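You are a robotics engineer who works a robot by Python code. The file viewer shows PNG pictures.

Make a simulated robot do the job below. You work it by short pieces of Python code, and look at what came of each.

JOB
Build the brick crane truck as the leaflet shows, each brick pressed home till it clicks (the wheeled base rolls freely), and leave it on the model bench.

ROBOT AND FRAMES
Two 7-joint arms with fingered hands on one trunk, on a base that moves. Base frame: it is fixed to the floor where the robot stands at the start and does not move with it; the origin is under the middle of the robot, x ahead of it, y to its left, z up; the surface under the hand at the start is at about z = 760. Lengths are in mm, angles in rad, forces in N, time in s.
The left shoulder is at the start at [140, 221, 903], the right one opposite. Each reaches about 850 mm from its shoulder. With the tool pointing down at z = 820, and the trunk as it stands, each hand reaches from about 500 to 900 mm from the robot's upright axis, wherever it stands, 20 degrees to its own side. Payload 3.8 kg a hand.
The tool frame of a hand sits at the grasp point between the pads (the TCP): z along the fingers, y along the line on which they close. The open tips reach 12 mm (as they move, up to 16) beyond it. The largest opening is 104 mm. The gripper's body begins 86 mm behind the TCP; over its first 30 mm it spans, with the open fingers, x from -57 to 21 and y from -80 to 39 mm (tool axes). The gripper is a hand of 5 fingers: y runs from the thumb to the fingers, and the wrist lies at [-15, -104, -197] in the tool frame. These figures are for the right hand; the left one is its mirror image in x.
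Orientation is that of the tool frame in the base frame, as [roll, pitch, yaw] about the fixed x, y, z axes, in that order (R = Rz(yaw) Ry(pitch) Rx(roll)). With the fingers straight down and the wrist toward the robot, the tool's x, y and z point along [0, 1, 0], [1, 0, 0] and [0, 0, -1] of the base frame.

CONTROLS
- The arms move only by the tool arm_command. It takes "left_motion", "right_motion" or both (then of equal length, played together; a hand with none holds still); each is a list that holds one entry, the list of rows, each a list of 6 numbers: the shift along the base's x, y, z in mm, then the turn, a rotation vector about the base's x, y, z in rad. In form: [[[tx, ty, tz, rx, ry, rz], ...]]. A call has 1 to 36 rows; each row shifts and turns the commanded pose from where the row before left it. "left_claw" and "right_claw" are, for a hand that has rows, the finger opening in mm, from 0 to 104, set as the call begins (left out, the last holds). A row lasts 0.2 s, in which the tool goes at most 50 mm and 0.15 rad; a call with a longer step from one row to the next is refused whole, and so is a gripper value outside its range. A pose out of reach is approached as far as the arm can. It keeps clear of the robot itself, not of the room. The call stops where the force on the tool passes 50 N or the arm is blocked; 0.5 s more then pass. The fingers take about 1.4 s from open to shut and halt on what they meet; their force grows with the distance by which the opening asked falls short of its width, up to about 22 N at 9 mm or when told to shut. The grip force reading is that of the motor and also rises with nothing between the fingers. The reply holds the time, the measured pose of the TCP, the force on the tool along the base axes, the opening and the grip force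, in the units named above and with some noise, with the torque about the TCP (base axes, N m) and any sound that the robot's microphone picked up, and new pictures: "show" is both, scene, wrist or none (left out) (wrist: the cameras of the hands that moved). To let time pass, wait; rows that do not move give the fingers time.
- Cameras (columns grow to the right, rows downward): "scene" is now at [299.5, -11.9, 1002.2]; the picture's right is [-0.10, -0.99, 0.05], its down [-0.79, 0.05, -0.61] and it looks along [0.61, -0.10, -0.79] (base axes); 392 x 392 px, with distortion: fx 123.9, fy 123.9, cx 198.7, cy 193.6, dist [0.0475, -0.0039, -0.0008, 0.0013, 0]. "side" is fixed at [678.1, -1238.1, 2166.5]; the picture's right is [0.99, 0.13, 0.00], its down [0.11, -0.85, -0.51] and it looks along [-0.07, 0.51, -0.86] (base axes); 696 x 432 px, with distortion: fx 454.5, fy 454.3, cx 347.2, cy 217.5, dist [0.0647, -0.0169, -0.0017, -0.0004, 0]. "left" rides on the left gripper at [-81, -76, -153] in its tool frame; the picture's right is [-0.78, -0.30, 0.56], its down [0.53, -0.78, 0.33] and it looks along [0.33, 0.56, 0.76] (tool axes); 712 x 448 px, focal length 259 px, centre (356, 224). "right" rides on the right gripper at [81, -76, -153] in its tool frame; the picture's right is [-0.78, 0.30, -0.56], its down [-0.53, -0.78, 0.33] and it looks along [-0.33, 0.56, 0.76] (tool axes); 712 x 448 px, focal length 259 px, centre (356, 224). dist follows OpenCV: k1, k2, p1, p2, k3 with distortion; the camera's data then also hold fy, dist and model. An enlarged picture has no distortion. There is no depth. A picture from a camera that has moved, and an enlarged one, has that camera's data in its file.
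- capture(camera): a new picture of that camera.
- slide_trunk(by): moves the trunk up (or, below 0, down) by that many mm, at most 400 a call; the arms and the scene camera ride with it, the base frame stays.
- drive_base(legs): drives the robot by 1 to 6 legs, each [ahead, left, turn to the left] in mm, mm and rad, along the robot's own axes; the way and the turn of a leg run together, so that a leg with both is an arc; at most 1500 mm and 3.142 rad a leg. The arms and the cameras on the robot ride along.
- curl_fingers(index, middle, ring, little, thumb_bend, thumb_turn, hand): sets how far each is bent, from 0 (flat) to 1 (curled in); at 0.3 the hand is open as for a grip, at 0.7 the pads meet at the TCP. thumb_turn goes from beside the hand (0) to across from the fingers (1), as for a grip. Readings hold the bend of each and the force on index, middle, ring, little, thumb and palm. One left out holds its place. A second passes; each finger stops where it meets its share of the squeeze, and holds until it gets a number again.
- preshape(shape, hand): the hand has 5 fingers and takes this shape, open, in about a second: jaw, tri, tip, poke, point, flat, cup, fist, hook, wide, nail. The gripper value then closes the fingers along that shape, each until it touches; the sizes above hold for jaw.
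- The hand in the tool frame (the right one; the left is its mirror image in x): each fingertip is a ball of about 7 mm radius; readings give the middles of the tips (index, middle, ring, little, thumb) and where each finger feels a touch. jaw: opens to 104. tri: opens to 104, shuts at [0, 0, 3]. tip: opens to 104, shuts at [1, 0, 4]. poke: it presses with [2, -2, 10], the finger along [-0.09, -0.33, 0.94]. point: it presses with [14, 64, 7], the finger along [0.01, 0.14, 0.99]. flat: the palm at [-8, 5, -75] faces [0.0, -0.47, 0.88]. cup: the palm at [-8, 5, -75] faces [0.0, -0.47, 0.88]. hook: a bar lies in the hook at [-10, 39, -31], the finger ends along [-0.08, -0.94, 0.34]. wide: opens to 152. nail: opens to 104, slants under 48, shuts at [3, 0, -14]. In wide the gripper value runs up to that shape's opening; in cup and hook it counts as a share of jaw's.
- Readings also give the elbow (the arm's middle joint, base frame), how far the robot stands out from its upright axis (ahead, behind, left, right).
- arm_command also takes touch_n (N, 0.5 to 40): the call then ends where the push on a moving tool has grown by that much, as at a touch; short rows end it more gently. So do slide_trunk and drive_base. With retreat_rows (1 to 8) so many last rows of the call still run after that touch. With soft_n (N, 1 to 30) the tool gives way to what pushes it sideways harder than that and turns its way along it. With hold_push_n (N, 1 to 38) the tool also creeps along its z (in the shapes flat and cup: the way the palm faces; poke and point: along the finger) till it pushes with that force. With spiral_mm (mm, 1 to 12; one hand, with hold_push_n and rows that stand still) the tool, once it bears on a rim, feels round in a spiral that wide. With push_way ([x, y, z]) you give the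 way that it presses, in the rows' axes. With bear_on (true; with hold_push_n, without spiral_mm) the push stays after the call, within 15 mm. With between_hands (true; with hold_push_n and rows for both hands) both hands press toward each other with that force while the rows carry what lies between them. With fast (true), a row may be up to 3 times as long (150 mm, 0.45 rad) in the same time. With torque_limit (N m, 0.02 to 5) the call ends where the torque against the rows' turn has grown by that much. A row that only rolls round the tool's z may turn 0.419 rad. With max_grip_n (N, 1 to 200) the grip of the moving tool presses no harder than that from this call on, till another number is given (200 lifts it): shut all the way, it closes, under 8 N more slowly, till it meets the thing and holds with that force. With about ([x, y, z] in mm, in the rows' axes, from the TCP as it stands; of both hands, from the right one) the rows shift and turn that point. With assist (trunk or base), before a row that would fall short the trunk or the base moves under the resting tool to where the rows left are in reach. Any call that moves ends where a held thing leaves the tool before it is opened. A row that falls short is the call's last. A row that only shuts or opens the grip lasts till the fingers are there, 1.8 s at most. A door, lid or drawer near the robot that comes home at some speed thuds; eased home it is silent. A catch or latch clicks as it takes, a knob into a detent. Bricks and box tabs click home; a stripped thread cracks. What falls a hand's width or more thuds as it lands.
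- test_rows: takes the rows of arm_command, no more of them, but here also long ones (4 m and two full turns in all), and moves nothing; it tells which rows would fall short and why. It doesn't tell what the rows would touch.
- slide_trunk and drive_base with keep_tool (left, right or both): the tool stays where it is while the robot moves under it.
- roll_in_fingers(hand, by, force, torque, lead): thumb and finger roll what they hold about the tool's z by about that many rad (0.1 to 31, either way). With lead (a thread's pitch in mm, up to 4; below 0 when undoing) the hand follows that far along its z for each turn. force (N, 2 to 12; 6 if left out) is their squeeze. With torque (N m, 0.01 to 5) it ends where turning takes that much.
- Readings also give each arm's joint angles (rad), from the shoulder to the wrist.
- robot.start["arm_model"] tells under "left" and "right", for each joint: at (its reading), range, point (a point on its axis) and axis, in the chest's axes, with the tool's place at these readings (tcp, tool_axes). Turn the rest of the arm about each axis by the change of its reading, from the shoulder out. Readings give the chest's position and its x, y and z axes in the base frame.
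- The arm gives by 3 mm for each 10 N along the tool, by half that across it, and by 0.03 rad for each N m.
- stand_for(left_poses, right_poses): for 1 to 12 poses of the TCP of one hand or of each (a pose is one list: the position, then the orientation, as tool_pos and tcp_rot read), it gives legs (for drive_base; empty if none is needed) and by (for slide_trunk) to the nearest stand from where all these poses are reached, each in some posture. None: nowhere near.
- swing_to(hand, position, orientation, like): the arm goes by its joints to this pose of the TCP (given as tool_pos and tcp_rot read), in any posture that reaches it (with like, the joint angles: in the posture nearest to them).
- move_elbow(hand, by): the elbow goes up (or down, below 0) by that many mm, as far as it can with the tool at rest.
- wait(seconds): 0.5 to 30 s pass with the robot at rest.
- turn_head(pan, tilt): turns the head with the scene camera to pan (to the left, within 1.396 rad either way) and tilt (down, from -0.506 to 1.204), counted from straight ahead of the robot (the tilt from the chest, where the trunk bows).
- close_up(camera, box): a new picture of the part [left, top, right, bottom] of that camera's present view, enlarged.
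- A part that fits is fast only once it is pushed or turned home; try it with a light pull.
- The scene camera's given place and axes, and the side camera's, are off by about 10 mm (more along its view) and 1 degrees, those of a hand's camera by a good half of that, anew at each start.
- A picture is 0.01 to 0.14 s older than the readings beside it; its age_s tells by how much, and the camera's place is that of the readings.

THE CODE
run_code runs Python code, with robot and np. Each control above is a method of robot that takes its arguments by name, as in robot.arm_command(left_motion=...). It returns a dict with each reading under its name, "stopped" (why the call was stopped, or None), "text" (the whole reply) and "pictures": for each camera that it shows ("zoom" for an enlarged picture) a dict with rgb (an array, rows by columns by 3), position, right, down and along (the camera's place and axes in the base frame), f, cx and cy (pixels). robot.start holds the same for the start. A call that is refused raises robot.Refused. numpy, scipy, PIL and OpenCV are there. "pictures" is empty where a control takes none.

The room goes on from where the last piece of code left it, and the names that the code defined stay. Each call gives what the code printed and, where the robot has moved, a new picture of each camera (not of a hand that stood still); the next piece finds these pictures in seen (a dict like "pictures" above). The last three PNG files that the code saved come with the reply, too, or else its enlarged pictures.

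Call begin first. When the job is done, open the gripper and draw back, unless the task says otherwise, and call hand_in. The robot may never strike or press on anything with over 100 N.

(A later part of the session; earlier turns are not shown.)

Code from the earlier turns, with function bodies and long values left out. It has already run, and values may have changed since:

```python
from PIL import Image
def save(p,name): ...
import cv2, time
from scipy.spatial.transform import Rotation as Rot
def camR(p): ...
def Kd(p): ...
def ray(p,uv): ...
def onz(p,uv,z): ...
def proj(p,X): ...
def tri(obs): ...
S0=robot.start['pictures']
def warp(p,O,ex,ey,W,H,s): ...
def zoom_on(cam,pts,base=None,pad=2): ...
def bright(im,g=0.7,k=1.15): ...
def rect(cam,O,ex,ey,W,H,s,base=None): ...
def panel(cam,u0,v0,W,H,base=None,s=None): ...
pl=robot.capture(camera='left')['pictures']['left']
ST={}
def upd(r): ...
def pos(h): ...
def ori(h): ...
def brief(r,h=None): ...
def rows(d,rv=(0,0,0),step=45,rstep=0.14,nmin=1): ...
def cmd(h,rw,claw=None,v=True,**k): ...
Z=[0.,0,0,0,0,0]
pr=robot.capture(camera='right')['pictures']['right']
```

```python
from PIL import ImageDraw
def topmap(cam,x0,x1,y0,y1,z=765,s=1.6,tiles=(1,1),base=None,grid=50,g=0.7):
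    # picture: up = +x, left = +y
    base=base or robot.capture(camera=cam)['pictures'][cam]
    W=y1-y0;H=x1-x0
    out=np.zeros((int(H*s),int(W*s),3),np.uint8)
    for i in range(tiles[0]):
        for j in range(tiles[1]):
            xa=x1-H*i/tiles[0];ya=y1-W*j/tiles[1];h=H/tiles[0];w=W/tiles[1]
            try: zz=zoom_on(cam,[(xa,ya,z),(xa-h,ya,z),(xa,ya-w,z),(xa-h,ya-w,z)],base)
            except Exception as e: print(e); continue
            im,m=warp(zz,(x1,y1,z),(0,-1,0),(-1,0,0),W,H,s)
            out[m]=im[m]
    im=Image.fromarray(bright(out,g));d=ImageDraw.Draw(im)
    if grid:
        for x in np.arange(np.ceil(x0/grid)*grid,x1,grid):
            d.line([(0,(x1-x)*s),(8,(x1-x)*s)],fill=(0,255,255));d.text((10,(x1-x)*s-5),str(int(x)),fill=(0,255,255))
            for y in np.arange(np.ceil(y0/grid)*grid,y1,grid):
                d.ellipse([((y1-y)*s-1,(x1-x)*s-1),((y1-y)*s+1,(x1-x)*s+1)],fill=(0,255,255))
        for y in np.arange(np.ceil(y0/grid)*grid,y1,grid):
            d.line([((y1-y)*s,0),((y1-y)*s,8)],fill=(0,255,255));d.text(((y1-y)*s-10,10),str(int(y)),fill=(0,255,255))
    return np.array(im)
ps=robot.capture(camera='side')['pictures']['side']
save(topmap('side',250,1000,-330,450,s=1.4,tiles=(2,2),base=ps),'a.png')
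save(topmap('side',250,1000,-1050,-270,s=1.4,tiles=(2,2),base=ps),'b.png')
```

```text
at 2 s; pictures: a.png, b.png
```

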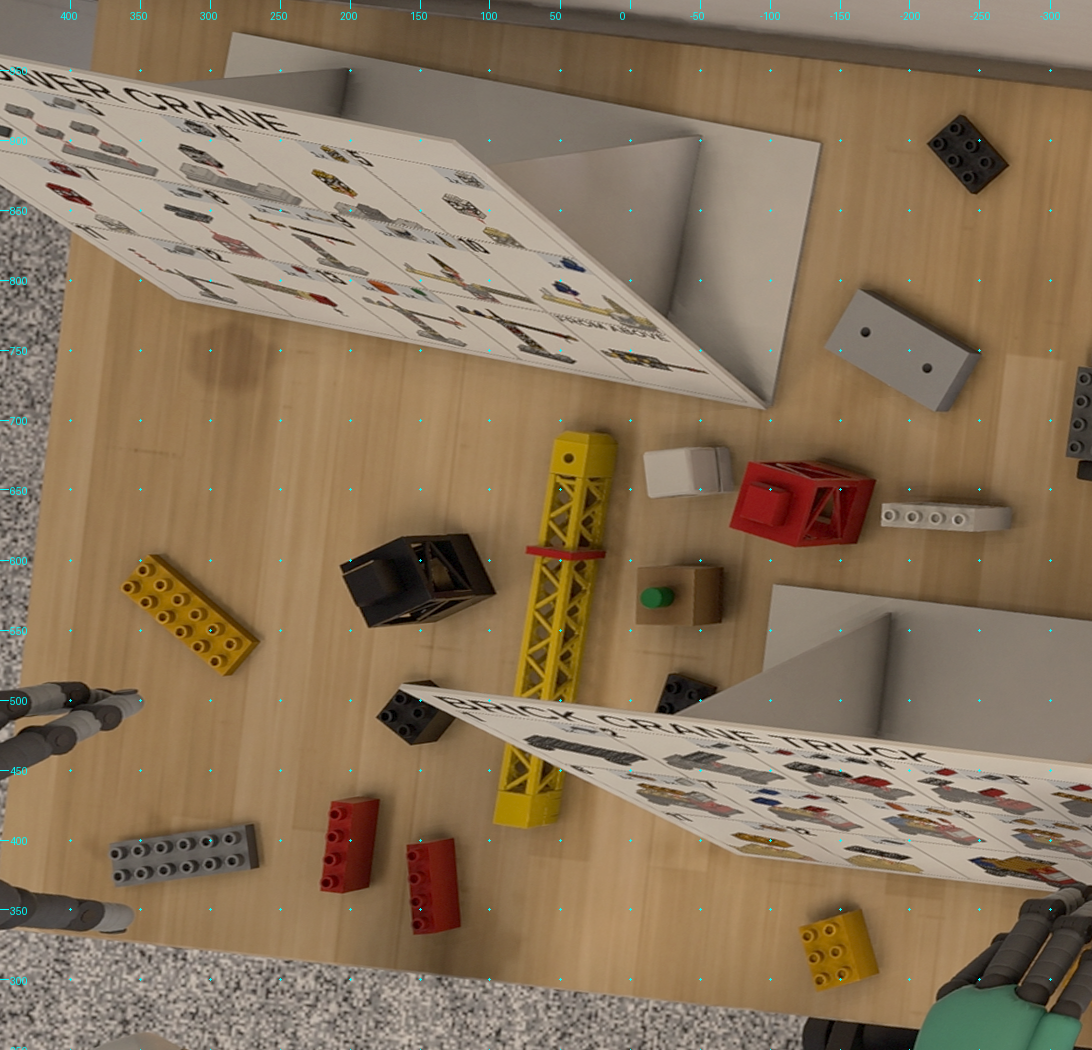

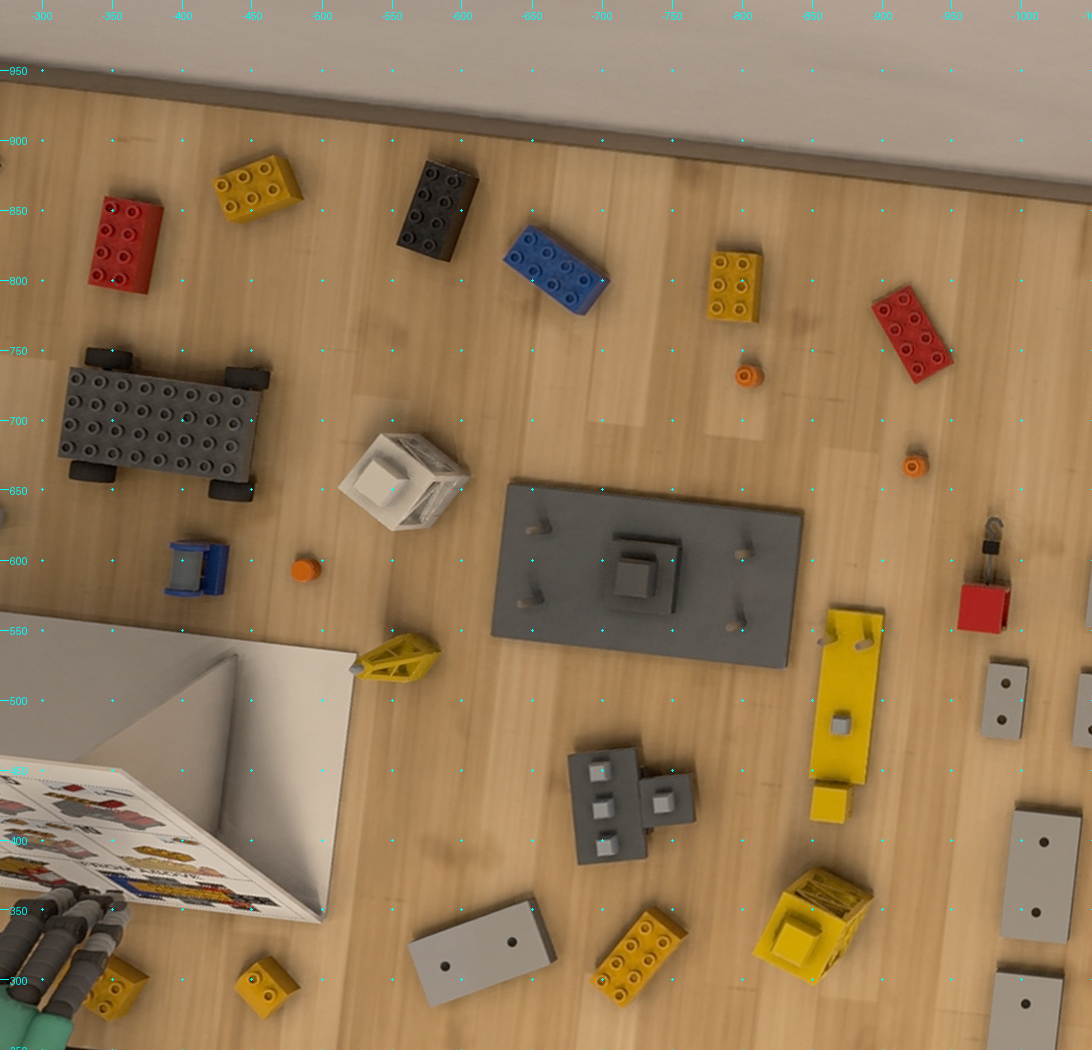

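```python
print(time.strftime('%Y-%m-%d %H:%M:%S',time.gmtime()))
for pan,nm in [(1.3,'a'),(-1.35,'b')]:
    r=upd(robot.turn_head(pan=pan,tilt=0.3)); 
    save(cv2.resize(bright(r['pictures']['scene']['rgb']),None,fx=2,fy=2,interpolation=cv2.INTER_CUBIC),nm+'.png')
r=upd(robot.turn_head(pan=0,tilt=0.4))
save(topmap('side',-1200,1100,-1700,1300,z=0,s=0.35,base=ps,grid=200),'c.png')
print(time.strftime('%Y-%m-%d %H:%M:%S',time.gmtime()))
```

```text
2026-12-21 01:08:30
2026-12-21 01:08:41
at 9 s; pictures: scene, side, a.png, b.png, c.png
```

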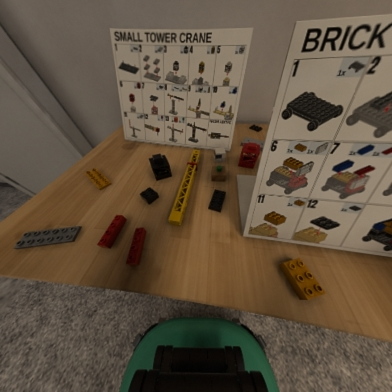

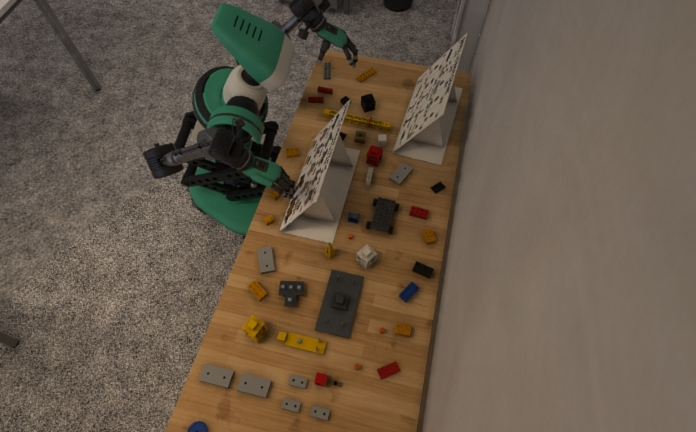

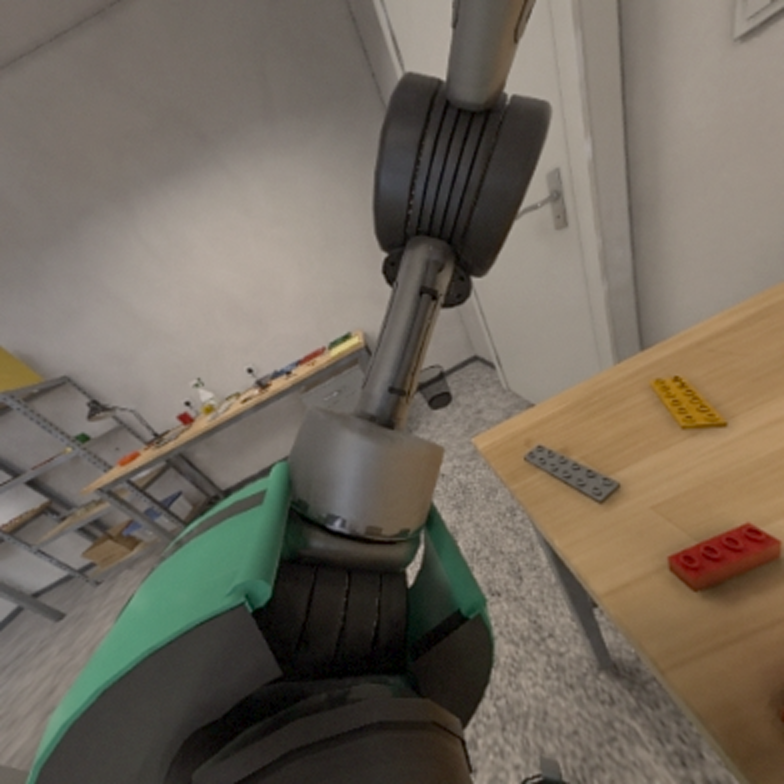

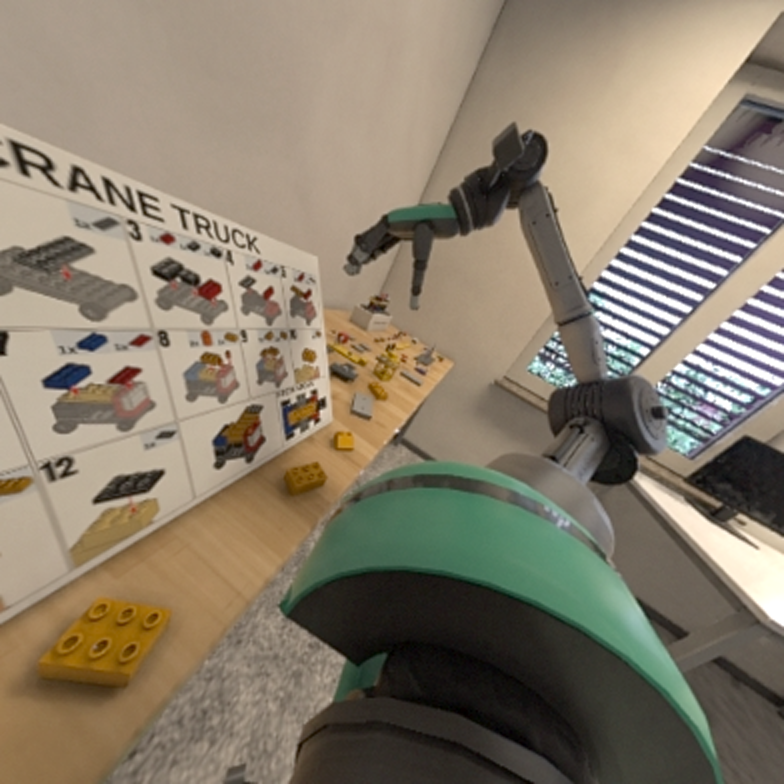

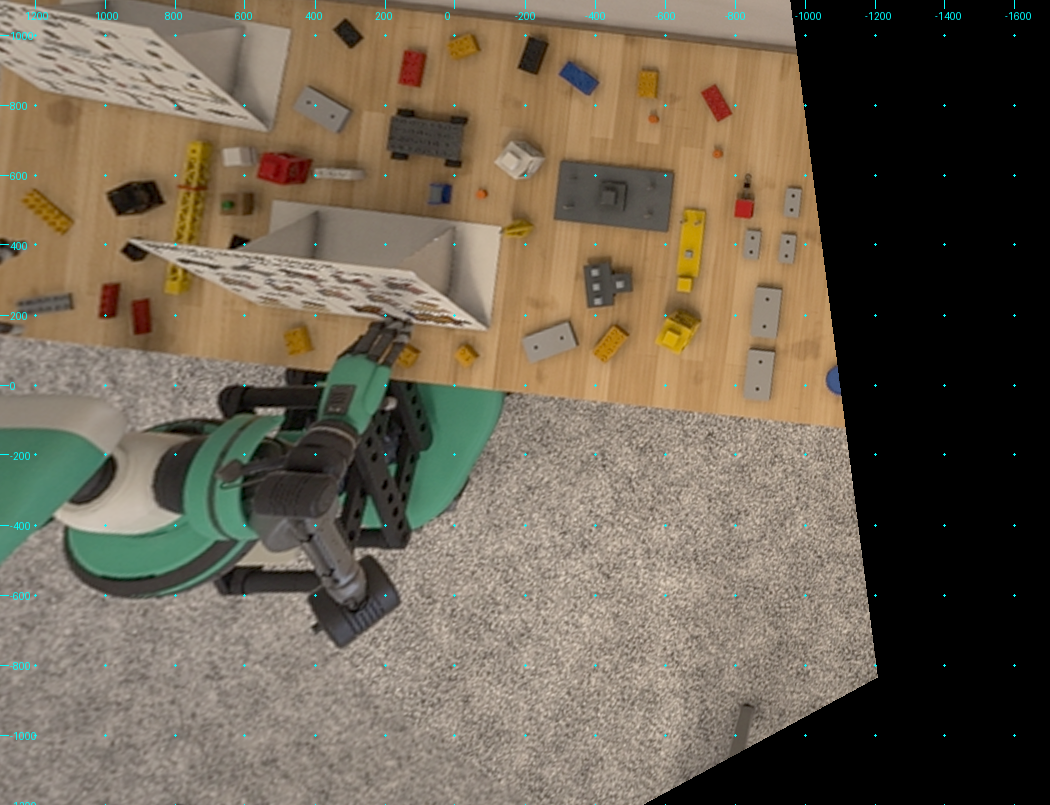

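```python
r=upd(robot.slide_trunk(by=250)); print(r['text'])
AM=robot.start['arm_model']
def fk(h,q,st=None):
    st=st or ST
    m=AM[h];Rm=np.eye(3);t=np.zeros(3);P=[]
    for i in range(7):
        p=np.array(m['point'][i]);a=np.array(m['axis'][i]);a=a/np.linalg.norm(a)
        P.append(Rm@p+t)
        Ri=Rot.from_rotvec(a*(q[i]-m['at'][i])).as_matrix()
        t=Rm@(p-Ri@p)+t;Rm=Rm@Ri
    tcp=Rm@np.array(m['tcp'])+t;Rt=Rm@np.array(m['tool_axes']).T
    C=np.array(st['chest axes']).T;c=np.array(st['chest position'])
    return np.array(P)@C.T+c,C@tcp+c,C@Rt
for h in('left','right'):
    P,t,Rt=fk(h,ST[h+'_joint angles']);print(P,t,Rt)
```

```text
clock: 12.7
left_tool_pos: [481.1, 1.6, 1322.7]
left_tcp_rot: [-3.139, 0.001, 1.571]
left_wrist_force: [0.0, 0.8, -0.4]
left_moment: [0.0, 0.02, 0.0]
left_opening: 103.8
left_grip_force: 0.0
left_shape: jaw
left_bend: [0.3, 0.3, 0.3, 0.3, 0.3, 0.97]
left_finger forces: [0.1, 0.1, 0.0, 0.1, 0.0, 0.0]
left_fingertips: [[-5.6, 58.3, 3.1], [10.1, 58.6, 4.2], [27.8, 59.6, -0.5], [43.0, 57.0, -19.4], [0.3, -58.7, 1.1]]
left_joint angles: [1.986, 0.213, -0.983, 1.415, 1.148, -2.005, 1.014]
left_elbow: [303.5, 260.5, 1309.5]
right_tool_pos: [356.9, -503.1, 1289.0]
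right_tcp_rot: [3.139, -0.005, 1.572]
right_wrist_force: [0.9, 0.2, 0.0]
right_moment: [-0.02, -0.01, -0.02]
right_opening: 103.7
right_grip_force: 0.1
right_shape: jaw
right_bend: [0.3, 0.3, 0.3, 0.3, 0.3, 0.97]
right_finger forces: [0.1, 0.0, 0.0, 0.0, 0.1, 0.0]
right_fingertips: [[6.1, 57.8, 3.4], [-10.7, 59.0, 3.6], [-27.6, 58.9, 0.6], [-42.5, 57.5, -19.5], [0.6, -59.0, 1.6]]
right_joint angles: [0.944, 1.714, -0.052, 1.642, 1.726, -1.716, 0.066]
right_elbow: [20.6, -512.8, 1248.3]
trunk travel left (down, up): [-275.0, 181.0]
robot x, y, heading: [-1.2, -0.0, -0.003]
stands out: [556.0, 316.0, 335.0, 567.0]
chest position: [-3.4, -0.2, 1203.6]
chest axes: [[0.9961, 0.0001, -0.0881], [0.0, 1.0, 0.0003], [0.0881, -0.0003, 0.9961]]
head pan, tilt: [-0.002, 0.4]
[[  36.05  152.   1200.26]
 [  36.06  221.   1200.28]
 [ 117.17  239.49 1227.8 ]
 [ 305.98  258.63 1309.28]
 [ 346.9   187.65 1381.17]
 [ 376.39   15.75 1520.2 ]
 [ 409.23   15.78 1476.18]] [ 480.01    0.91 1322.56] [[ 0.  1. -0.]
 [ 1. -0.  0.]
 [ 0. -0. -1.]]
[[  36.05 -152.2  1200.17]
 [  36.11 -221.2  1200.23]
 [  26.62 -307.9  1208.4 ]
 [  25.1  -510.53 1248.75]
 [  96.78 -533.1  1327.74]
 [ 252.73 -519.05 1486.63]
 [ 285.97 -518.89 1442.79]] [ 357.81 -503.34 1289.74] [[-0.  1.  0.]
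 [ 1.  0.  0.]
 [ 0.  0. -1.]]
at 13 s; pictures: scene, right, left, side
```

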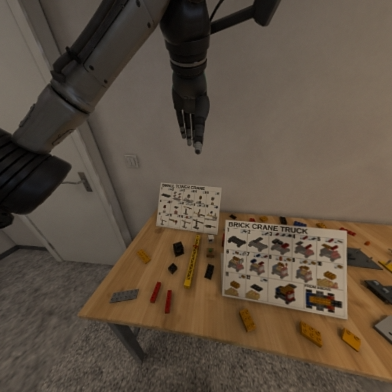

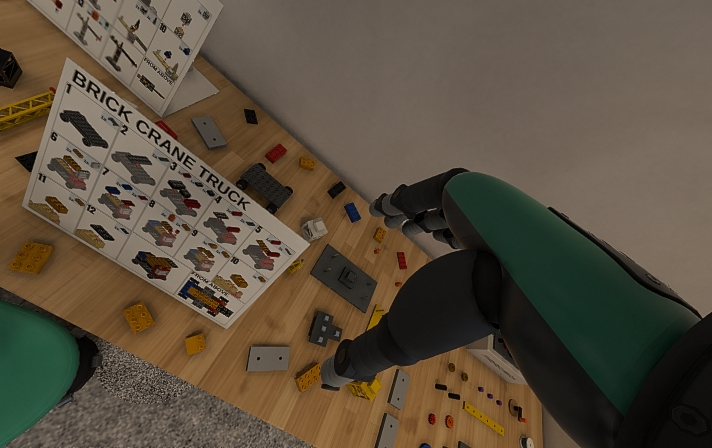

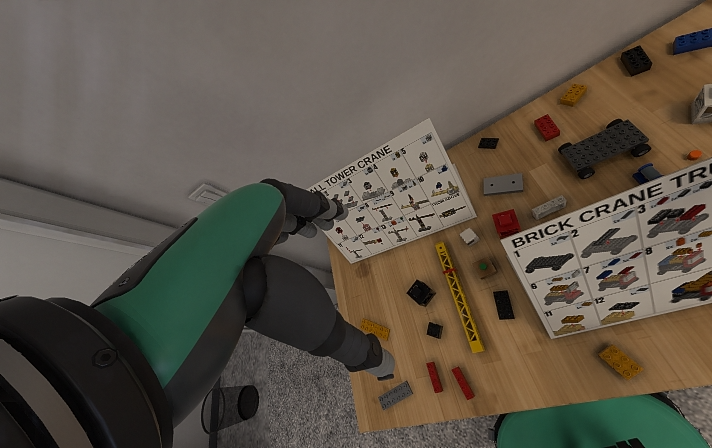

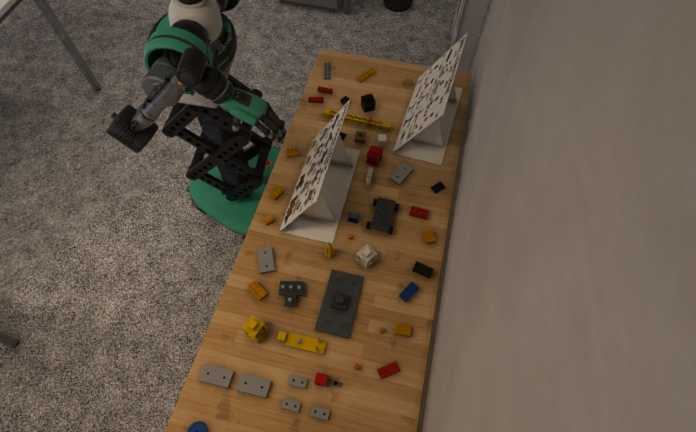

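```python
S1=dict(seen)
print('TL',tri([(S0['left'],(466,160)),(S1['left'],(500,239)),(S1['right'],(67,57))]))
print('TR',tri([(S1['right'],(309,243)),(S0['right'],(468,170)),(S1['side'],(308,193))]))
print('BL',tri([(S0['left'],(557,342)),(S1['left'],(551,338)),(S1['right'],(22,206))]))
print('BR',tri([(S1['right'],(224,328)),(S0['right'],(298,362))]))
print('T2 TR',tri([(S0['left'],(374,12)),(S1['left'],(430,119))]))
print('T2 BR',tri([(S0['left'],(453,173)),(S1['left'],(478,215)),(S1['right'],(163,115))]))
print('T2 TL',onz(S1['side'],(467,34),1050))
print('leg',onz(S1['scene'],(142,362),0))
print('corner',onz(S1['left'],[(359,432),(712,385)],760))
r=robot.close_up(camera='side',box=[100,0,340,240]); save(bright(r['pictures']['zoom']['rgb']),'a.png'); zs=r['pictures']['zoom']
```

```text
TL (array([ 541.98, -108.46, 1024.58]), [array([-2.4, -1.6]), array([0.9, 1.6]), array([1.4, 0.6])])
TR (array([ 479.01, -505.61, 1042.6 ]), [array([-11.4,  -5. ]), array([23.6, 23.6]), array([ 4.4, -0.3])])
BL (array([392.19, -88.92, 753.65]), [array([-0.7,  0.2]), array([1. , 1.7]), array([ 2.5, -1. ])])
BR (array([ 333.44, -506.97,  788.75]), [array([ 0.2, -0.3]), array([-0.2,  0.5])])
T2 TR (array([ 853.78, -142.05, 1021.81]), [array([ 0., -0.]), array([-0.,  0.])])
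T2 BR (array([ 710.61, -114.79,  765.45]), [array([-0.3, -2.1]), array([-0.7,  0.5]), array([-0.7,  1.2])])
T2 TL [ 929.81  253.92 1050.  ]
leg [392.13 365.82   0.  ]
corner [[ 351.94  441.17  760.  ]
 [ 262.17 -246.23  760.  ]]
at 13 s; pictures: a.png
```

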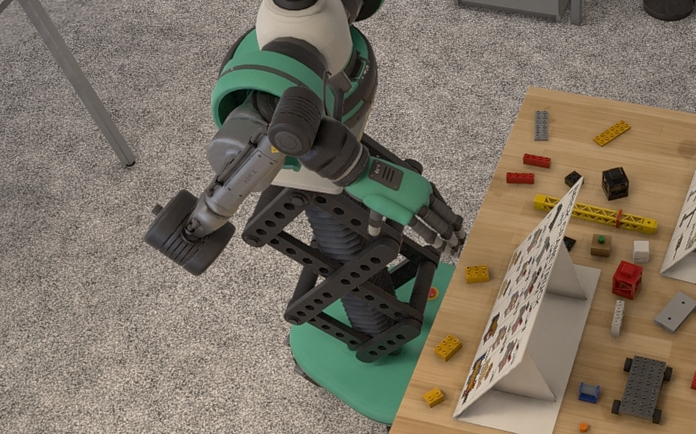

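```python
def ony(p,uv,y):
    v=ray(p,uv); o=np.array(p['position'],float)
    return np.squeeze(o+v*((y-o[1])/v[:,1])[:,None])
for y in (-100,-130,-160):
    print(y,ony(zs,[(397,243),(420,330),(365,357),(290,315),(247,235),(280,192),(440,262)],y).tolist())
print(onz(zs,[(290,345),(320,390),(390,425),(452,265)],200))
r=upd(robot.turn_head(pan=0,tilt=1.2))
save(cv2.resize(bright(r['pictures']['scene']['rgb']),None,fx=2,fy=2,interpolation=cv2.INTER_CUBIC),'a.png')
```

```text
-100 [[137.81423132868997, -100.0, 781.1311705548446], [134.30589562572095, -100.0, 453.2792196377511], [-42.25648321844142, -100.0, 295.0901526672726], [-199.74842891738592, -100.0, 457.7384563355099], [-206.63630165426423, -100.0, 756.6104896388681], [-84.01346830072953, -100.0, 905.5699513138545], [225.3635329268708, -100.0, 731.0489770584991]]
-130 [[152.0560141774198, -130.0, 817.6491082434086], [148.64015722947147, -130.0, 498.4392437225131], [-23.26808633191706, -130.0, 344.4199966352735], [-176.60858807078046, -130.0, 502.78093617905165], [-183.31489839477217, -130.0, 793.7747856680694], [-63.924368881502915, -130.0, 938.8077172927531], [237.2975404940388, -130.0, 768.8870674620182]]
-160 [[166.2977970261495, -160.0, 854.1670459319726], [162.97441883322188, -160.0, 543.5992678072746], [-4.279689445392819, -160.0, 393.7498406032744], [-153.46874722417522, -160.0, 547.8234160225929], [-159.9934951352801, -160.0, 830.9390816972707], [-43.83526946227619, -160.0, 972.0454832716516], [249.23154806120675, -160.0, 806.7251578655373]]
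[[-300.43  -29.9   200.  ]
 [-173.65 -163.52  200.  ]
 [  43.53 -245.59  200.  ]
 [  96.22  314.32  200.  ]]
at 14 s; pictures: scene, side, a.png
```

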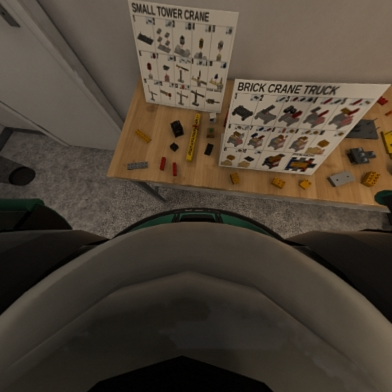

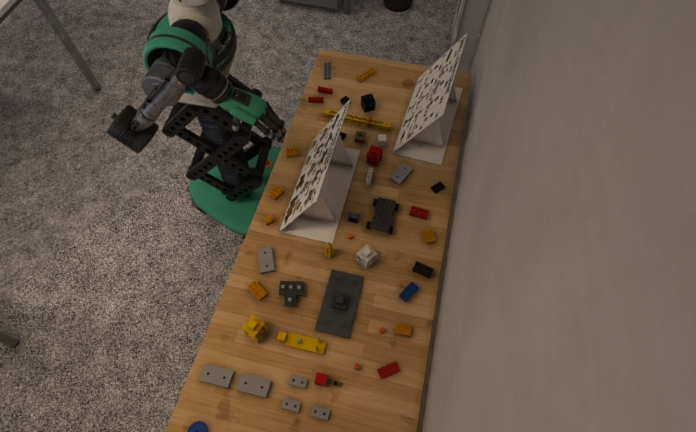

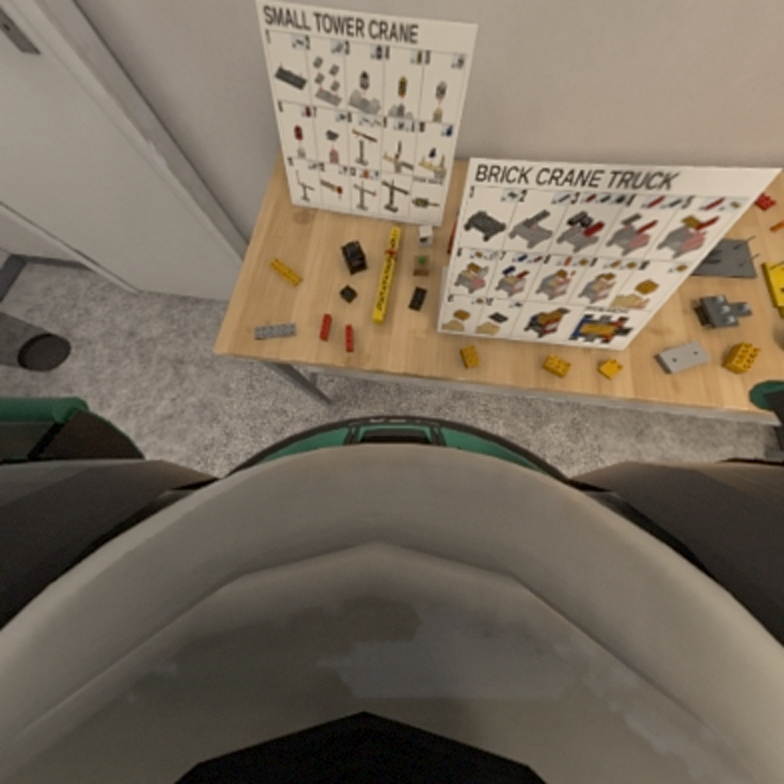

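```python
from scipy.optimize import least_squares
TH=-0.13
RB=Rot.from_euler('z',TH)
def W(a,b,z=0): return RB.apply([a,b,z])
def B(p): return RB.inv().apply(np.array(p,float))
RDOWN=Rot.from_matrix(np.array([[0,1,0],[1,0,0],[0,0,-1.]]).T)
def Rdown(yaw,tilt=0):
    # yaw: heading of tool y in bench frame; tilt>0: wrist comes up over the TCP
    return Rot.from_euler('z',TH+yaw)*Rot.from_euler('y',tilt)*RDOWN
def where():
    x,y,t=ST['robot x, y, heading'];q=B([x,y,0]);return np.array([q[0],q[1],t-TH])
def drive_to(a,b,hd,first='move',**k):
    x,y,t=ST['robot x, y, heading'];d=W(a,b)-np.array([x,y,0]);dt=(TH+hd-t+np.pi)%(2*np.pi)-np.pi
    legs=[]
    if first=='turn':
        if abs(dt)>0.01: legs.append([0,0,float(dt)])
        l=Rot.from_euler('z',-(t+dt)).apply(d)
        if np.linalg.norm(l)>3:legs.append([float(l[0]),float(l[1]),0])
    else:
        l=Rot.from_euler('z',-t).apply(d)
        if np.linalg.norm(l)>3:legs.append([float(l[0]),float(l[1]),0])
        if abs(dt)>0.01: legs.append([0,0,float(dt)])
    if not legs: return
    r=upd(robot.drive_base(legs=legs,**k));print('drive ->',where(),'stop:',r['stopped'],[l for l in r['text'].split('\n') if not l.startswith(('clock','left_','right_','trunk travel','robot x','stands out','chest ','head pan'))]);return r
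# obstacles (bench frame)
def seg_pts(p,q,n=12): return np.linspace(p,q,n)
def board(a0,b0,b1):
    P=[]
    for t in np.linspace(0,1,21):
        for b in np.linspace(b0,b1,29): P.append((a0+152*t,b,760+270*t))
    for bb in (b0+90,b1-90):
        for t in np.linspace(0,1,12): P.append((a0+190-70*t,bb,760+215*t))
    return np.array(P)
from scipy.spatial import cKDTree
OBS=cKDTree(np.r_[board(400,-475,-35),board(717,-25,415)])
WALL=985
def body(h,q,st=None):
    P,t,Rt=fk(h,q,st);sx=1 if h=='right' else -1
    T=lambda v:t+Rt@(np.array(v)*[sx,1,1])
    parts={'upper':(seg_pts(P[1],P[3]),50),'elbow':(P[3][None],75),'fore':(seg_pts(P[3],P[5]),42),'wrist':(P[5][None],60),
      'palm':(seg_pts(P[5],T([-15,-5,-85])),48),'cam':(seg_pts(T([81,-76,-153]),T([40,-110,-170]),4),32),
      'fing':(np.array([T([x,y,z]) for x in(10,-20,-48) for y,z in((40,-70),(55,-35),(45,0))]+[T([0,-50,z]) for z in(-70,-35,0)]),12)}
    return parts
def clear(h,q=None,st=None,v=False):
    q=ST[h+'_joint angles'] if q is None else q
    out={}
    for k,(P,r) in body(h,q,st).items():
        Pb=B(P);d=OBS.query(Pb)[0].min()-r
        d=min(d,(WALL-Pb[:,0]).min()-r)
        if k not in('fing','palm'):
            m=Pb[:,0]>292-r
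            if m.any(): d=min(d,Pb[m,2].min()-r-830)
        out[k]=int(d)
    return out if v else min(out.values())
def ik(h,p,R,st=None,q0=None,w=None):
    rg=np.array(AM[h]['range']);q0=np.array(ST[h+'_joint angles'] if q0 is None else q0);Rm=R.as_matrix()
    def f(q):
        P,t,Rt=fk(h,q,st)
        return np.r_[t-p,200*Rot.from_matrix(Rt@Rm.T).as_rotvec(),0.3*(q-q0)]
    s=least_squares(f,np.clip(q0,rg[:,0]+.06,rg[:,1]-.06),bounds=(rg[:,0]+.05,rg[:,1]-.05),max_nfev=60)
    return s.x,np.linalg.norm(s.fun[:6])
print(where(),clear('left',v=True),clear('right',v=True))
r=upd(robot.turn_head(pan=0,tilt=0.7))
drive_to(-60,420,0)
print(ST['text'])
```

```text
[-1.29 -0.17  0.13] {'upper': 421, 'elbow': 406, 'fore': 439, 'wrist': 474, 'palm': 356, 'cam': 437, 'fing': 298} {'upper': 459, 'elbow': 436, 'fore': 445, 'wrist': 455, 'palm': 324, 'cam': 437, 'fing': 263}
drive -> [-61.83 418.92   0.01] stop: None []
clock: 19.1
left_tool_pos: [470.9, 362.8, 1322.3]
left_tcp_rot: [-3.139, -0.002, 1.442]
left_wrist_force: [-0.2, -0.2, -0.3]
left_moment: [0.0, 0.02, 0.03]
left_opening: 103.8
left_grip_force: 0.0
left_shape: jaw
left_bend: [0.3, 0.3, 0.3, 0.3, 0.3, 0.97]
left_finger forces: [0.0, 0.0, 0.0, 0.0, 0.0, 0.0]
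left_fingertips: [[-5.6, 58.3, 3.1], [10.1, 58.6, 4.2], [27.8, 59.6, -0.5], [43.0, 57.0, -19.4], [0.3, -58.7, 1.1]]
left_joint angles: [1.988, 0.213, -0.983, 1.414, 1.148, -2.005, 1.012]
left_elbow: [331.8, 639.5, 1311.9]
right_tool_pos: [286.9, -120.4, 1289.1]
right_tcp_rot: [3.139, -0.003, 1.444]
right_wrist_force: [0.2, 0.2, -0.1]
right_moment: [-0.02, 0.01, 0.02]
right_opening: 103.7
right_grip_force: 0.0
right_shape: jaw
right_bend: [0.3, 0.3, 0.3, 0.3, 0.3, 0.97]
right_finger forces: [0.0, 0.1, 0.1, 0.1, 0.1, 0.1]
right_fingertips: [[6.1, 57.8, 3.4], [-10.7, 59.0, 3.6], [-27.6, 58.9, 0.6], [-42.5, 57.5, -19.5], [0.6, -59.0, 1.6]]
right_joint angles: [0.946, 1.714, -0.054, 1.642, 1.726, -1.717, 0.066]
right_elbow: [-46.9, -87.7, 1249.5]
trunk travel left (down, up): [-275.0, 181.0]
robot x, y, heading: [-7.0, 423.4, -0.122]
stands out: [556.0, 336.0, 344.0, 567.0]
chest position: [-7.6, 422.8, 1203.9]
chest axes: [[0.9881, -0.126, -0.0883], [0.1265, 0.992, 0.0001], [0.0876, -0.0112, 0.9961]]
head pan, tilt: [-0.002, 0.7]
at 19 s; pictures: scene, right, left, side
```

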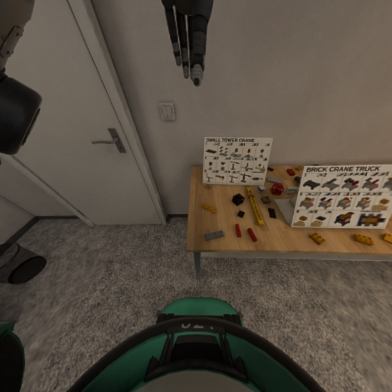

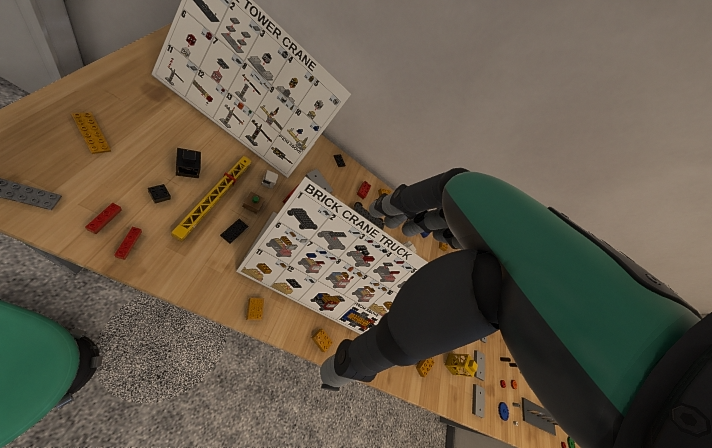

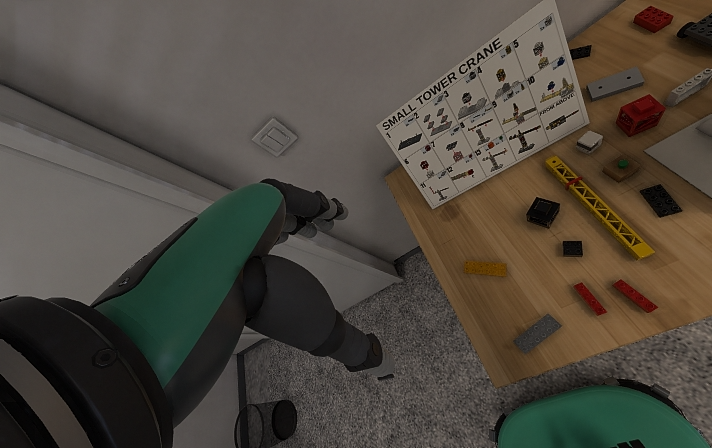

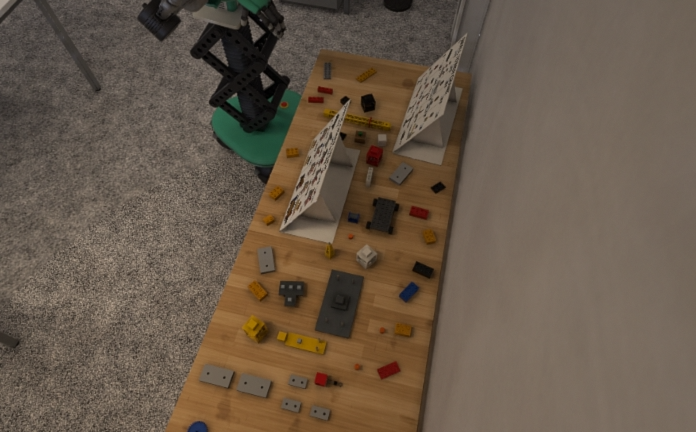

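```python
def plan_rows(h,p,R=None,step=40,rstep=0.12):
    d=np.array(p)-pos(h);rv=np.zeros(3) if R is None else (R*ori(h).inv()).as_rotvec()
    return rows(d,rv,step,rstep)
def test(h,p,R=None):
    return robot.test_rows(**{h+'_motion':[plan_rows(h,p,R)[:36]]})['text']
def goto(h,p,R=None,step=40,rstep=0.12,fine=0,v=False,chunk=36,minclear=15,**k):
    rw=plan_rows(h,p,R,step,rstep)
    while rw:
        r=cmd(h,rw[:chunk],v=False,**k);rw=rw[chunk:]
        if r['stopped']: brief(r,h); raise RuntimeError('stopped')
        if rw and clear(h)<minclear: print(clear(h,v=True)); raise RuntimeError('clearance')
    for i in range(fine):
        d=np.array(p)-pos(h);rv=np.zeros(3) if R is None else (R*ori(h).inv()).as_rotvec()
        if np.linalg.norm(d)<0.25 and np.linalg.norm(rv)<0.003: break
        if np.linalg.norm(d)>10: break
        r=cmd(h,rows(d,rv)+[Z],v=False)
    e=np.linalg.norm(np.array(p)-pos(h));er=0 if R is None else (R*ori(h).inv()).magnitude()
    if v or e>4 or er>0.03: print(h,'at',B(pos(h)),'err %.2f %.4f'%(e,er),'clear',clear(h),'q',ST[h+'_joint angles'])
    if e>8 or er>0.06: brief(r,h); raise RuntimeError('short')
    return r
print(test('left',W(400,700,1080),Rdown(0)))
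print(test('right',W(480,300,960),Rdown(0)))
goto('left',W(400,700,1080),Rdown(0),v=True)
goto('right',W(450,250,1100),Rdown(0),v=True)
goto('right',W(480,300,930),Rdown(0),v=True)
print(ST['text'])
```

```text
every row is in reach
left fingertips at the last pose, as now bent (base frame): [[543.0, 628.0, 1079.0], [546.0, 645.0, 1078.0], [550.0, 662.0, 1082.0], [549.0, 677.0, 1101.0], [428.0, 649.0, 1080.0]]
every row is in reach
right fingertips at the last pose, as now bent (base frame): [[572.0, 232.0, 958.0], [571.0, 215.0, 957.0], [568.0, 199.0, 961.0], [564.0, 184.0, 980.0], [455.0, 241.0, 959.0]]
left at [ 399.96  700.56 1081.2 ] err 1.32 0.0006 clear 371 q [1.634, 1.401, -1.264, 2.187, 1.272, -1.344, 0.801]
right at [ 452.81  250.01 1099.2 ] err 2.92 0.0051 clear 240 q [-0.459, 2.386, 0.695, 2.004, 1.58, -0.906, 1.126]
right at [478.73 298.58 931.4 ] err 2.36 0.0080 clear 222 q [-0.983, 2.552, 0.792, 1.89, 1.073, -0.836, 1.553]
clock: 26.5
left_tool_pos: [487.5, 642.6, 1081.1]
left_tcp_rot: [-3.14, -0.001, 1.444]
left_wrist_force: [0.2, -0.2, -0.5]
left_moment: [-0.01, -0.01, 0.01]
left_opening: 103.8
left_grip_force: 0.1
left_shape: jaw
left_bend: [0.3, 0.3, 0.3, 0.3, 0.3, 0.97]
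left_finger forces: [0.1, 0.0, 0.1, 0.0, 0.1, 0.0]
left_fingertips: [[-5.6, 58.3, 3.1], [10.1, 58.6, 4.2], [27.8, 59.6, -0.5], [43.0, 57.0, -19.4], [0.3, -58.7, 1.1]]
left_joint angles: [1.634, 1.401, -1.264, 2.187, 1.271, -1.344, 0.801]
left_elbow: [173.3, 906.9, 1201.3]
right_tool_pos: [513.4, 234.0, 931.4]
right_tcp_rot: [-3.136, 0.003, 1.436]
right_wrist_force: [-0.3, -0.4, 1.3]
right_moment: [0.0, -0.01, 0.0]
right_opening: 103.7
right_grip_force: 0.3
right_shape: jaw
right_bend: [0.3, 0.3, 0.3, 0.3, 0.3, 0.97]
right_finger forces: [0.0, 0.0, 0.0, 0.0, 0.1, 0.1]
right_fingertips: [[6.1, 57.8, 3.4], [-10.7, 59.0, 3.6], [-27.6, 58.9, 0.6], [-42.5, 57.5, -19.5], [0.6, -59.0, 1.6]]
right_joint angles: [-0.983, 2.552, 0.792, 1.89, 1.073, -0.836, 1.553]
right_elbow: [217.9, 26.5, 1294.5]
right joints allow a turn about the tool's z of: [0.349, -0.524]
trunk travel left (down, up): [-269.0, 187.0]
robot x, y, heading: [-7.1, 423.4, -0.12]
stands out: [614.0, 336.0, 573.0, 443.0]
chest position: [-8.3, 423.2, 1198.3]
chest axes: [[0.9877, -0.1254, -0.093], [0.126, 0.992, 0.0001], [0.0922, -0.0118, 0.9957]]
head pan, tilt: [-0.002, 0.7]
at 26 s; pictures: scene, right, left, side
```

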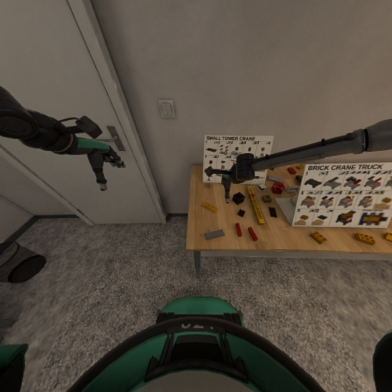

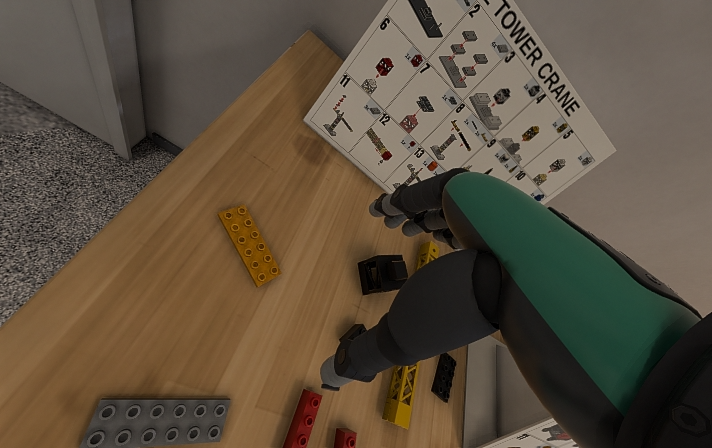

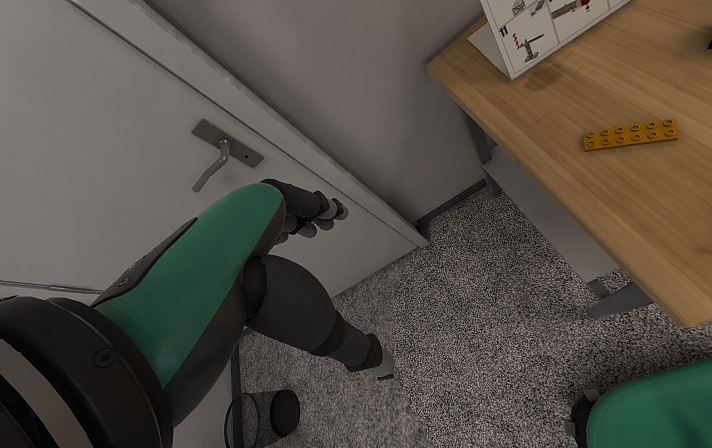

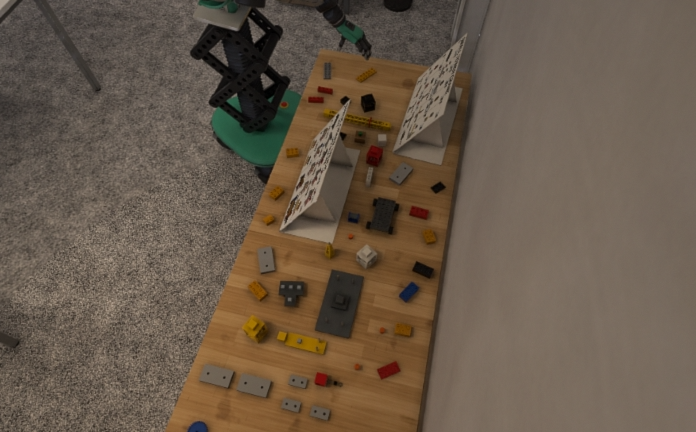

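```python
r=upd(robot.move_elbow(hand='right',by=-220)); brief(r,'right'); print(ST['right_joint angles'],ST['right_elbow'],clear('right',v=True))
pr=robot.capture(camera='right')['pictures']['right']
z1=robot.close_up(camera='right',box=[205,200,300,292])['pictures']['zoom'];save(bright(z1['rgb']),'a.png')
z2=robot.close_up(camera='right',box=[70,370,370,448])['pictures']['zoom'];save(bright(z2['rgb']),'b.png')
print({k:v for k,v in z1.items() if k!='rgb'},{k:v for k,v in pr.items() if k!='rgb'})
print([repr(float(x)) for x in pr['right']])
```

```text
right t 27.4 pos [513.5, 234.5, 931.7] rot [-3.138, 0.003, 1.436] F [-1.4, 0.1, 0.5] M [0.01, 0.02, 0.03] open 103.7 grip 0.0 ff [0.0, 0.0, 0.0, 0.0, 0.0, 0.1] stop: None
   > right hand out of reach, approached as far as the arm can: row 1
[-1.15, 2.443, 1.002, 1.892, 1.005, -0.972, 1.454] [211.0, 1.7, 1259.2] {'upper': 364, 'elbow': 339, 'fore': 257, 'wrist': 239, 'palm': 277, 'cam': 223, 'fing': 240}
{'position': array([ 448.9,  326.4, 1085.1]), 'right': array([ 0.19, -0.81,  0.56]), 'down': array([-0.84, -0.43, -0.33]), 'along': array([ 0.5 , -0.41, -0.76]), 'f': 1259.9, 'cx': 860.0, 'cy': 116.9, 'age_s': 0.136} {'position': array([ 448.9,  326.4, 1085.1]), 'right': array([ 0.19, -0.81,  0.56]), 'down': array([-0.84, -0.43, -0.33]), 'along': array([ 0.5 , -0.41, -0.76]), 'f': 258.7, 'cx': 356.0, 'cy': 224.0, 'age_s': 0.136}
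['0.1916', '-0.8073', '0.5581']
at 27 s; pictures: scene, side, a.png, b.png
```

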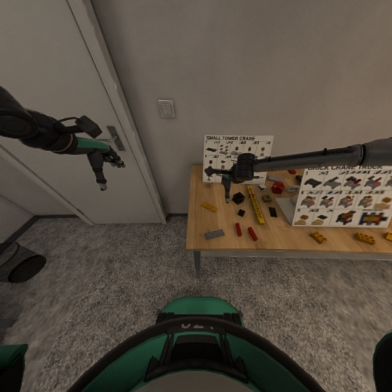

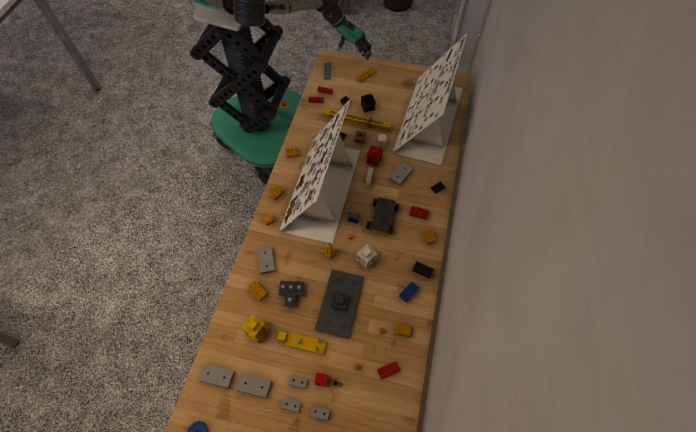

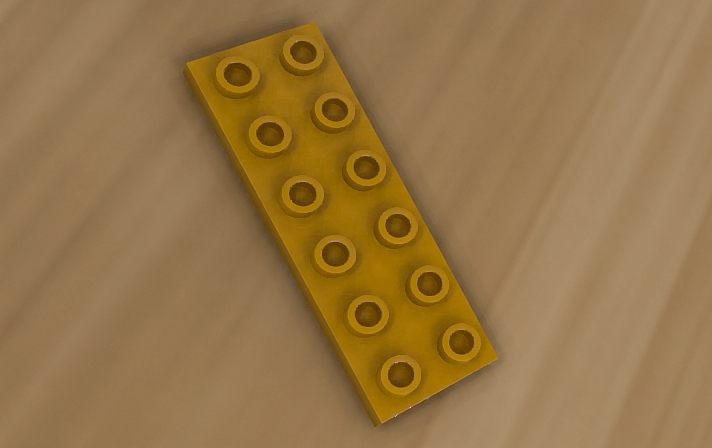

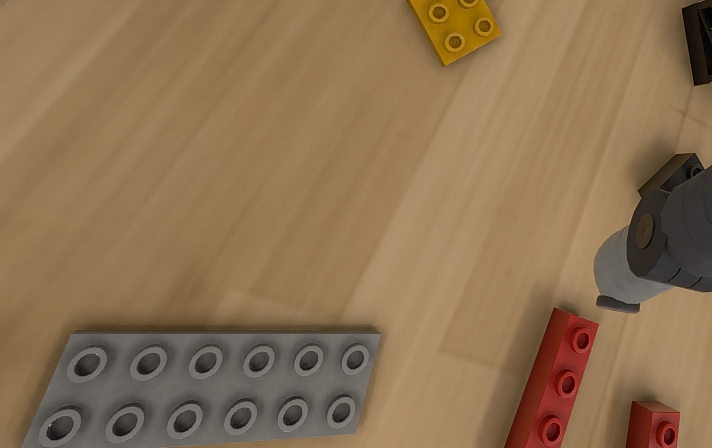

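```python
rng=np.random.default_rng(0)
def sols(h,p,R,st=None,n=40):
    rg=np.array(AM[h]['range']);out=[]
    for i in range(n):
        q,e=ik(h,p,R,st,q0=rng.uniform(rg[:,0],rg[:,1]))
        if e<1.5: out.append((min((q-rg[:,0]).min(),(rg[:,1]-q).min()),q,fk(h,q,st)[0][3],clear(h,q,st)))
    return sorted(out,key=lambda t:-t[0])
for s in sols('right',W(520,320,830),Rdown(0)): print(round(s[0],2),s[1],B(s[2]),s[3])
```

```text
0.91 [ 1.23  0.61 -1.48  1.57  0.62 -1.09  1.17] [ 211.43   53.9  1088.58] 121
0.81 [ 0.96  0.55 -1.12  1.57  0.47 -1.2   0.97] [ 187.39   67.57 1034.38] 120
0.79 [ 0.93  0.54 -1.08  1.57  0.45 -1.21  0.95] [ 184.1    70.67 1027.76] 120
0.78 [ 0.88  0.51 -1.01  1.57  0.41 -1.23  0.9 ] [ 178.8    76.24 1017.45] 120
0.75 [ 0.8   0.46 -0.89  1.57  0.35 -1.26  0.82] [168.85  88.59 999.32] 121
0.71 [ 1.52  0.59 -1.86  1.57  0.76 -0.96  1.36] [ 233.01   59.14 1148.55] 121
0.7 [ 0.66  0.34 -0.68  1.57  0.22 -1.31  0.66] [149.8  119.26 969.22] 120
0.64 [ 0.59  0.24 -0.55  1.57  0.13 -1.32  0.56] [138.19 143.07 954.16] 115
0.61 [ 0.57  0.21 -0.51  1.57  0.1  -1.33  0.52] [134.35 151.98 949.81] 113
0.49 [ 1.55  0.58 -1.9   1.57 -2.37  0.94 -1.76] [ 234.95   60.82 1154.77] 121
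0.45 [ 1.46  0.6  -1.79  1.57 -2.41  0.99 -1.82] [ 229.14   56.47 1136.74] 121
0.42 [ 1.39  0.61 -1.68  1.57 -2.45  1.02 -1.87] [ 223.61   54.17 1120.73] 121
0.37 [ 1.76  0.49 -2.2   1.57 -2.27  0.8  -1.59] [ 248.22   82.9  1203.81] 121
0.26 [ 1.08  0.59 -1.29  1.57 -2.6   1.15 -2.08] [ 199.13   58.79 1059.56] 121
0.19 [ 0.44 -0.21 -0.12  1.57 -0.24 -1.3   0.12] [102.18 261.   935.84] 113
0.05 [ 0.78  0.44 -0.86  1.57 -2.81  1.27 -2.34] [166.04  92.46 994.53] 121
0.05 [ 1.97  0.3  -2.52  1.57  0.97 -0.61  1.77] [ 256.79  129.17 1256.08] 121
0.05 [ 1.97  0.3  -2.52  1.57 -2.17  0.61 -1.37] [ 256.79  129.17 1256.11] 121
at 27 s; pictures: none, as the robot has not moved
```

```python
goto('right',W(420,150,1200),Rdown(0),v=True)
def swing(h,p,R,like):
    r=upd(robot.swing_to(hand=h,position=[float(x) for x in p],orientation=[float(x) for x in R.as_euler('xyz')],like=[float(x) for x in like]));brief(r,h);print(ST[h+'_joint angles'],clear(h));return r
QR=np.array([1.0,0.55,-1.15,1.57,0.5,-1.2,1.0])
q,e=ik('right',W(450,150,1130),Rdown(0),q0=QR);print(q,e)
try: swing('right',W(450,150,1130),Rdown(0),q)
except robot.Refused as e: print(e)
```

```text
right at [ 421.24  149.77 1198.  ] err 2.36 0.0047 clear 221 q [-0.508, 1.972, 1.051, 1.957, 1.609, -1.326, 0.749]
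[ 1.27  1.08 -0.72  1.96  1.13 -1.62  0.68] 0.0005151331627190048
right t 33.9 pos [465.7, 88.5, 1129.8] rot [-3.141, -0.002, 1.438] F [0.3, -1.0, -1.1] M [0.0, -0.02, -0.01] open 103.8 grip 0.0 ff [0.0, 0.1, 0.0, 0.1, 0.0, 0.0] stop: None
[-1.114, 1.932, 1.656, 1.946, 1.393, -1.424, 0.752] 165
at 34 s; pictures: scene, right, side
```

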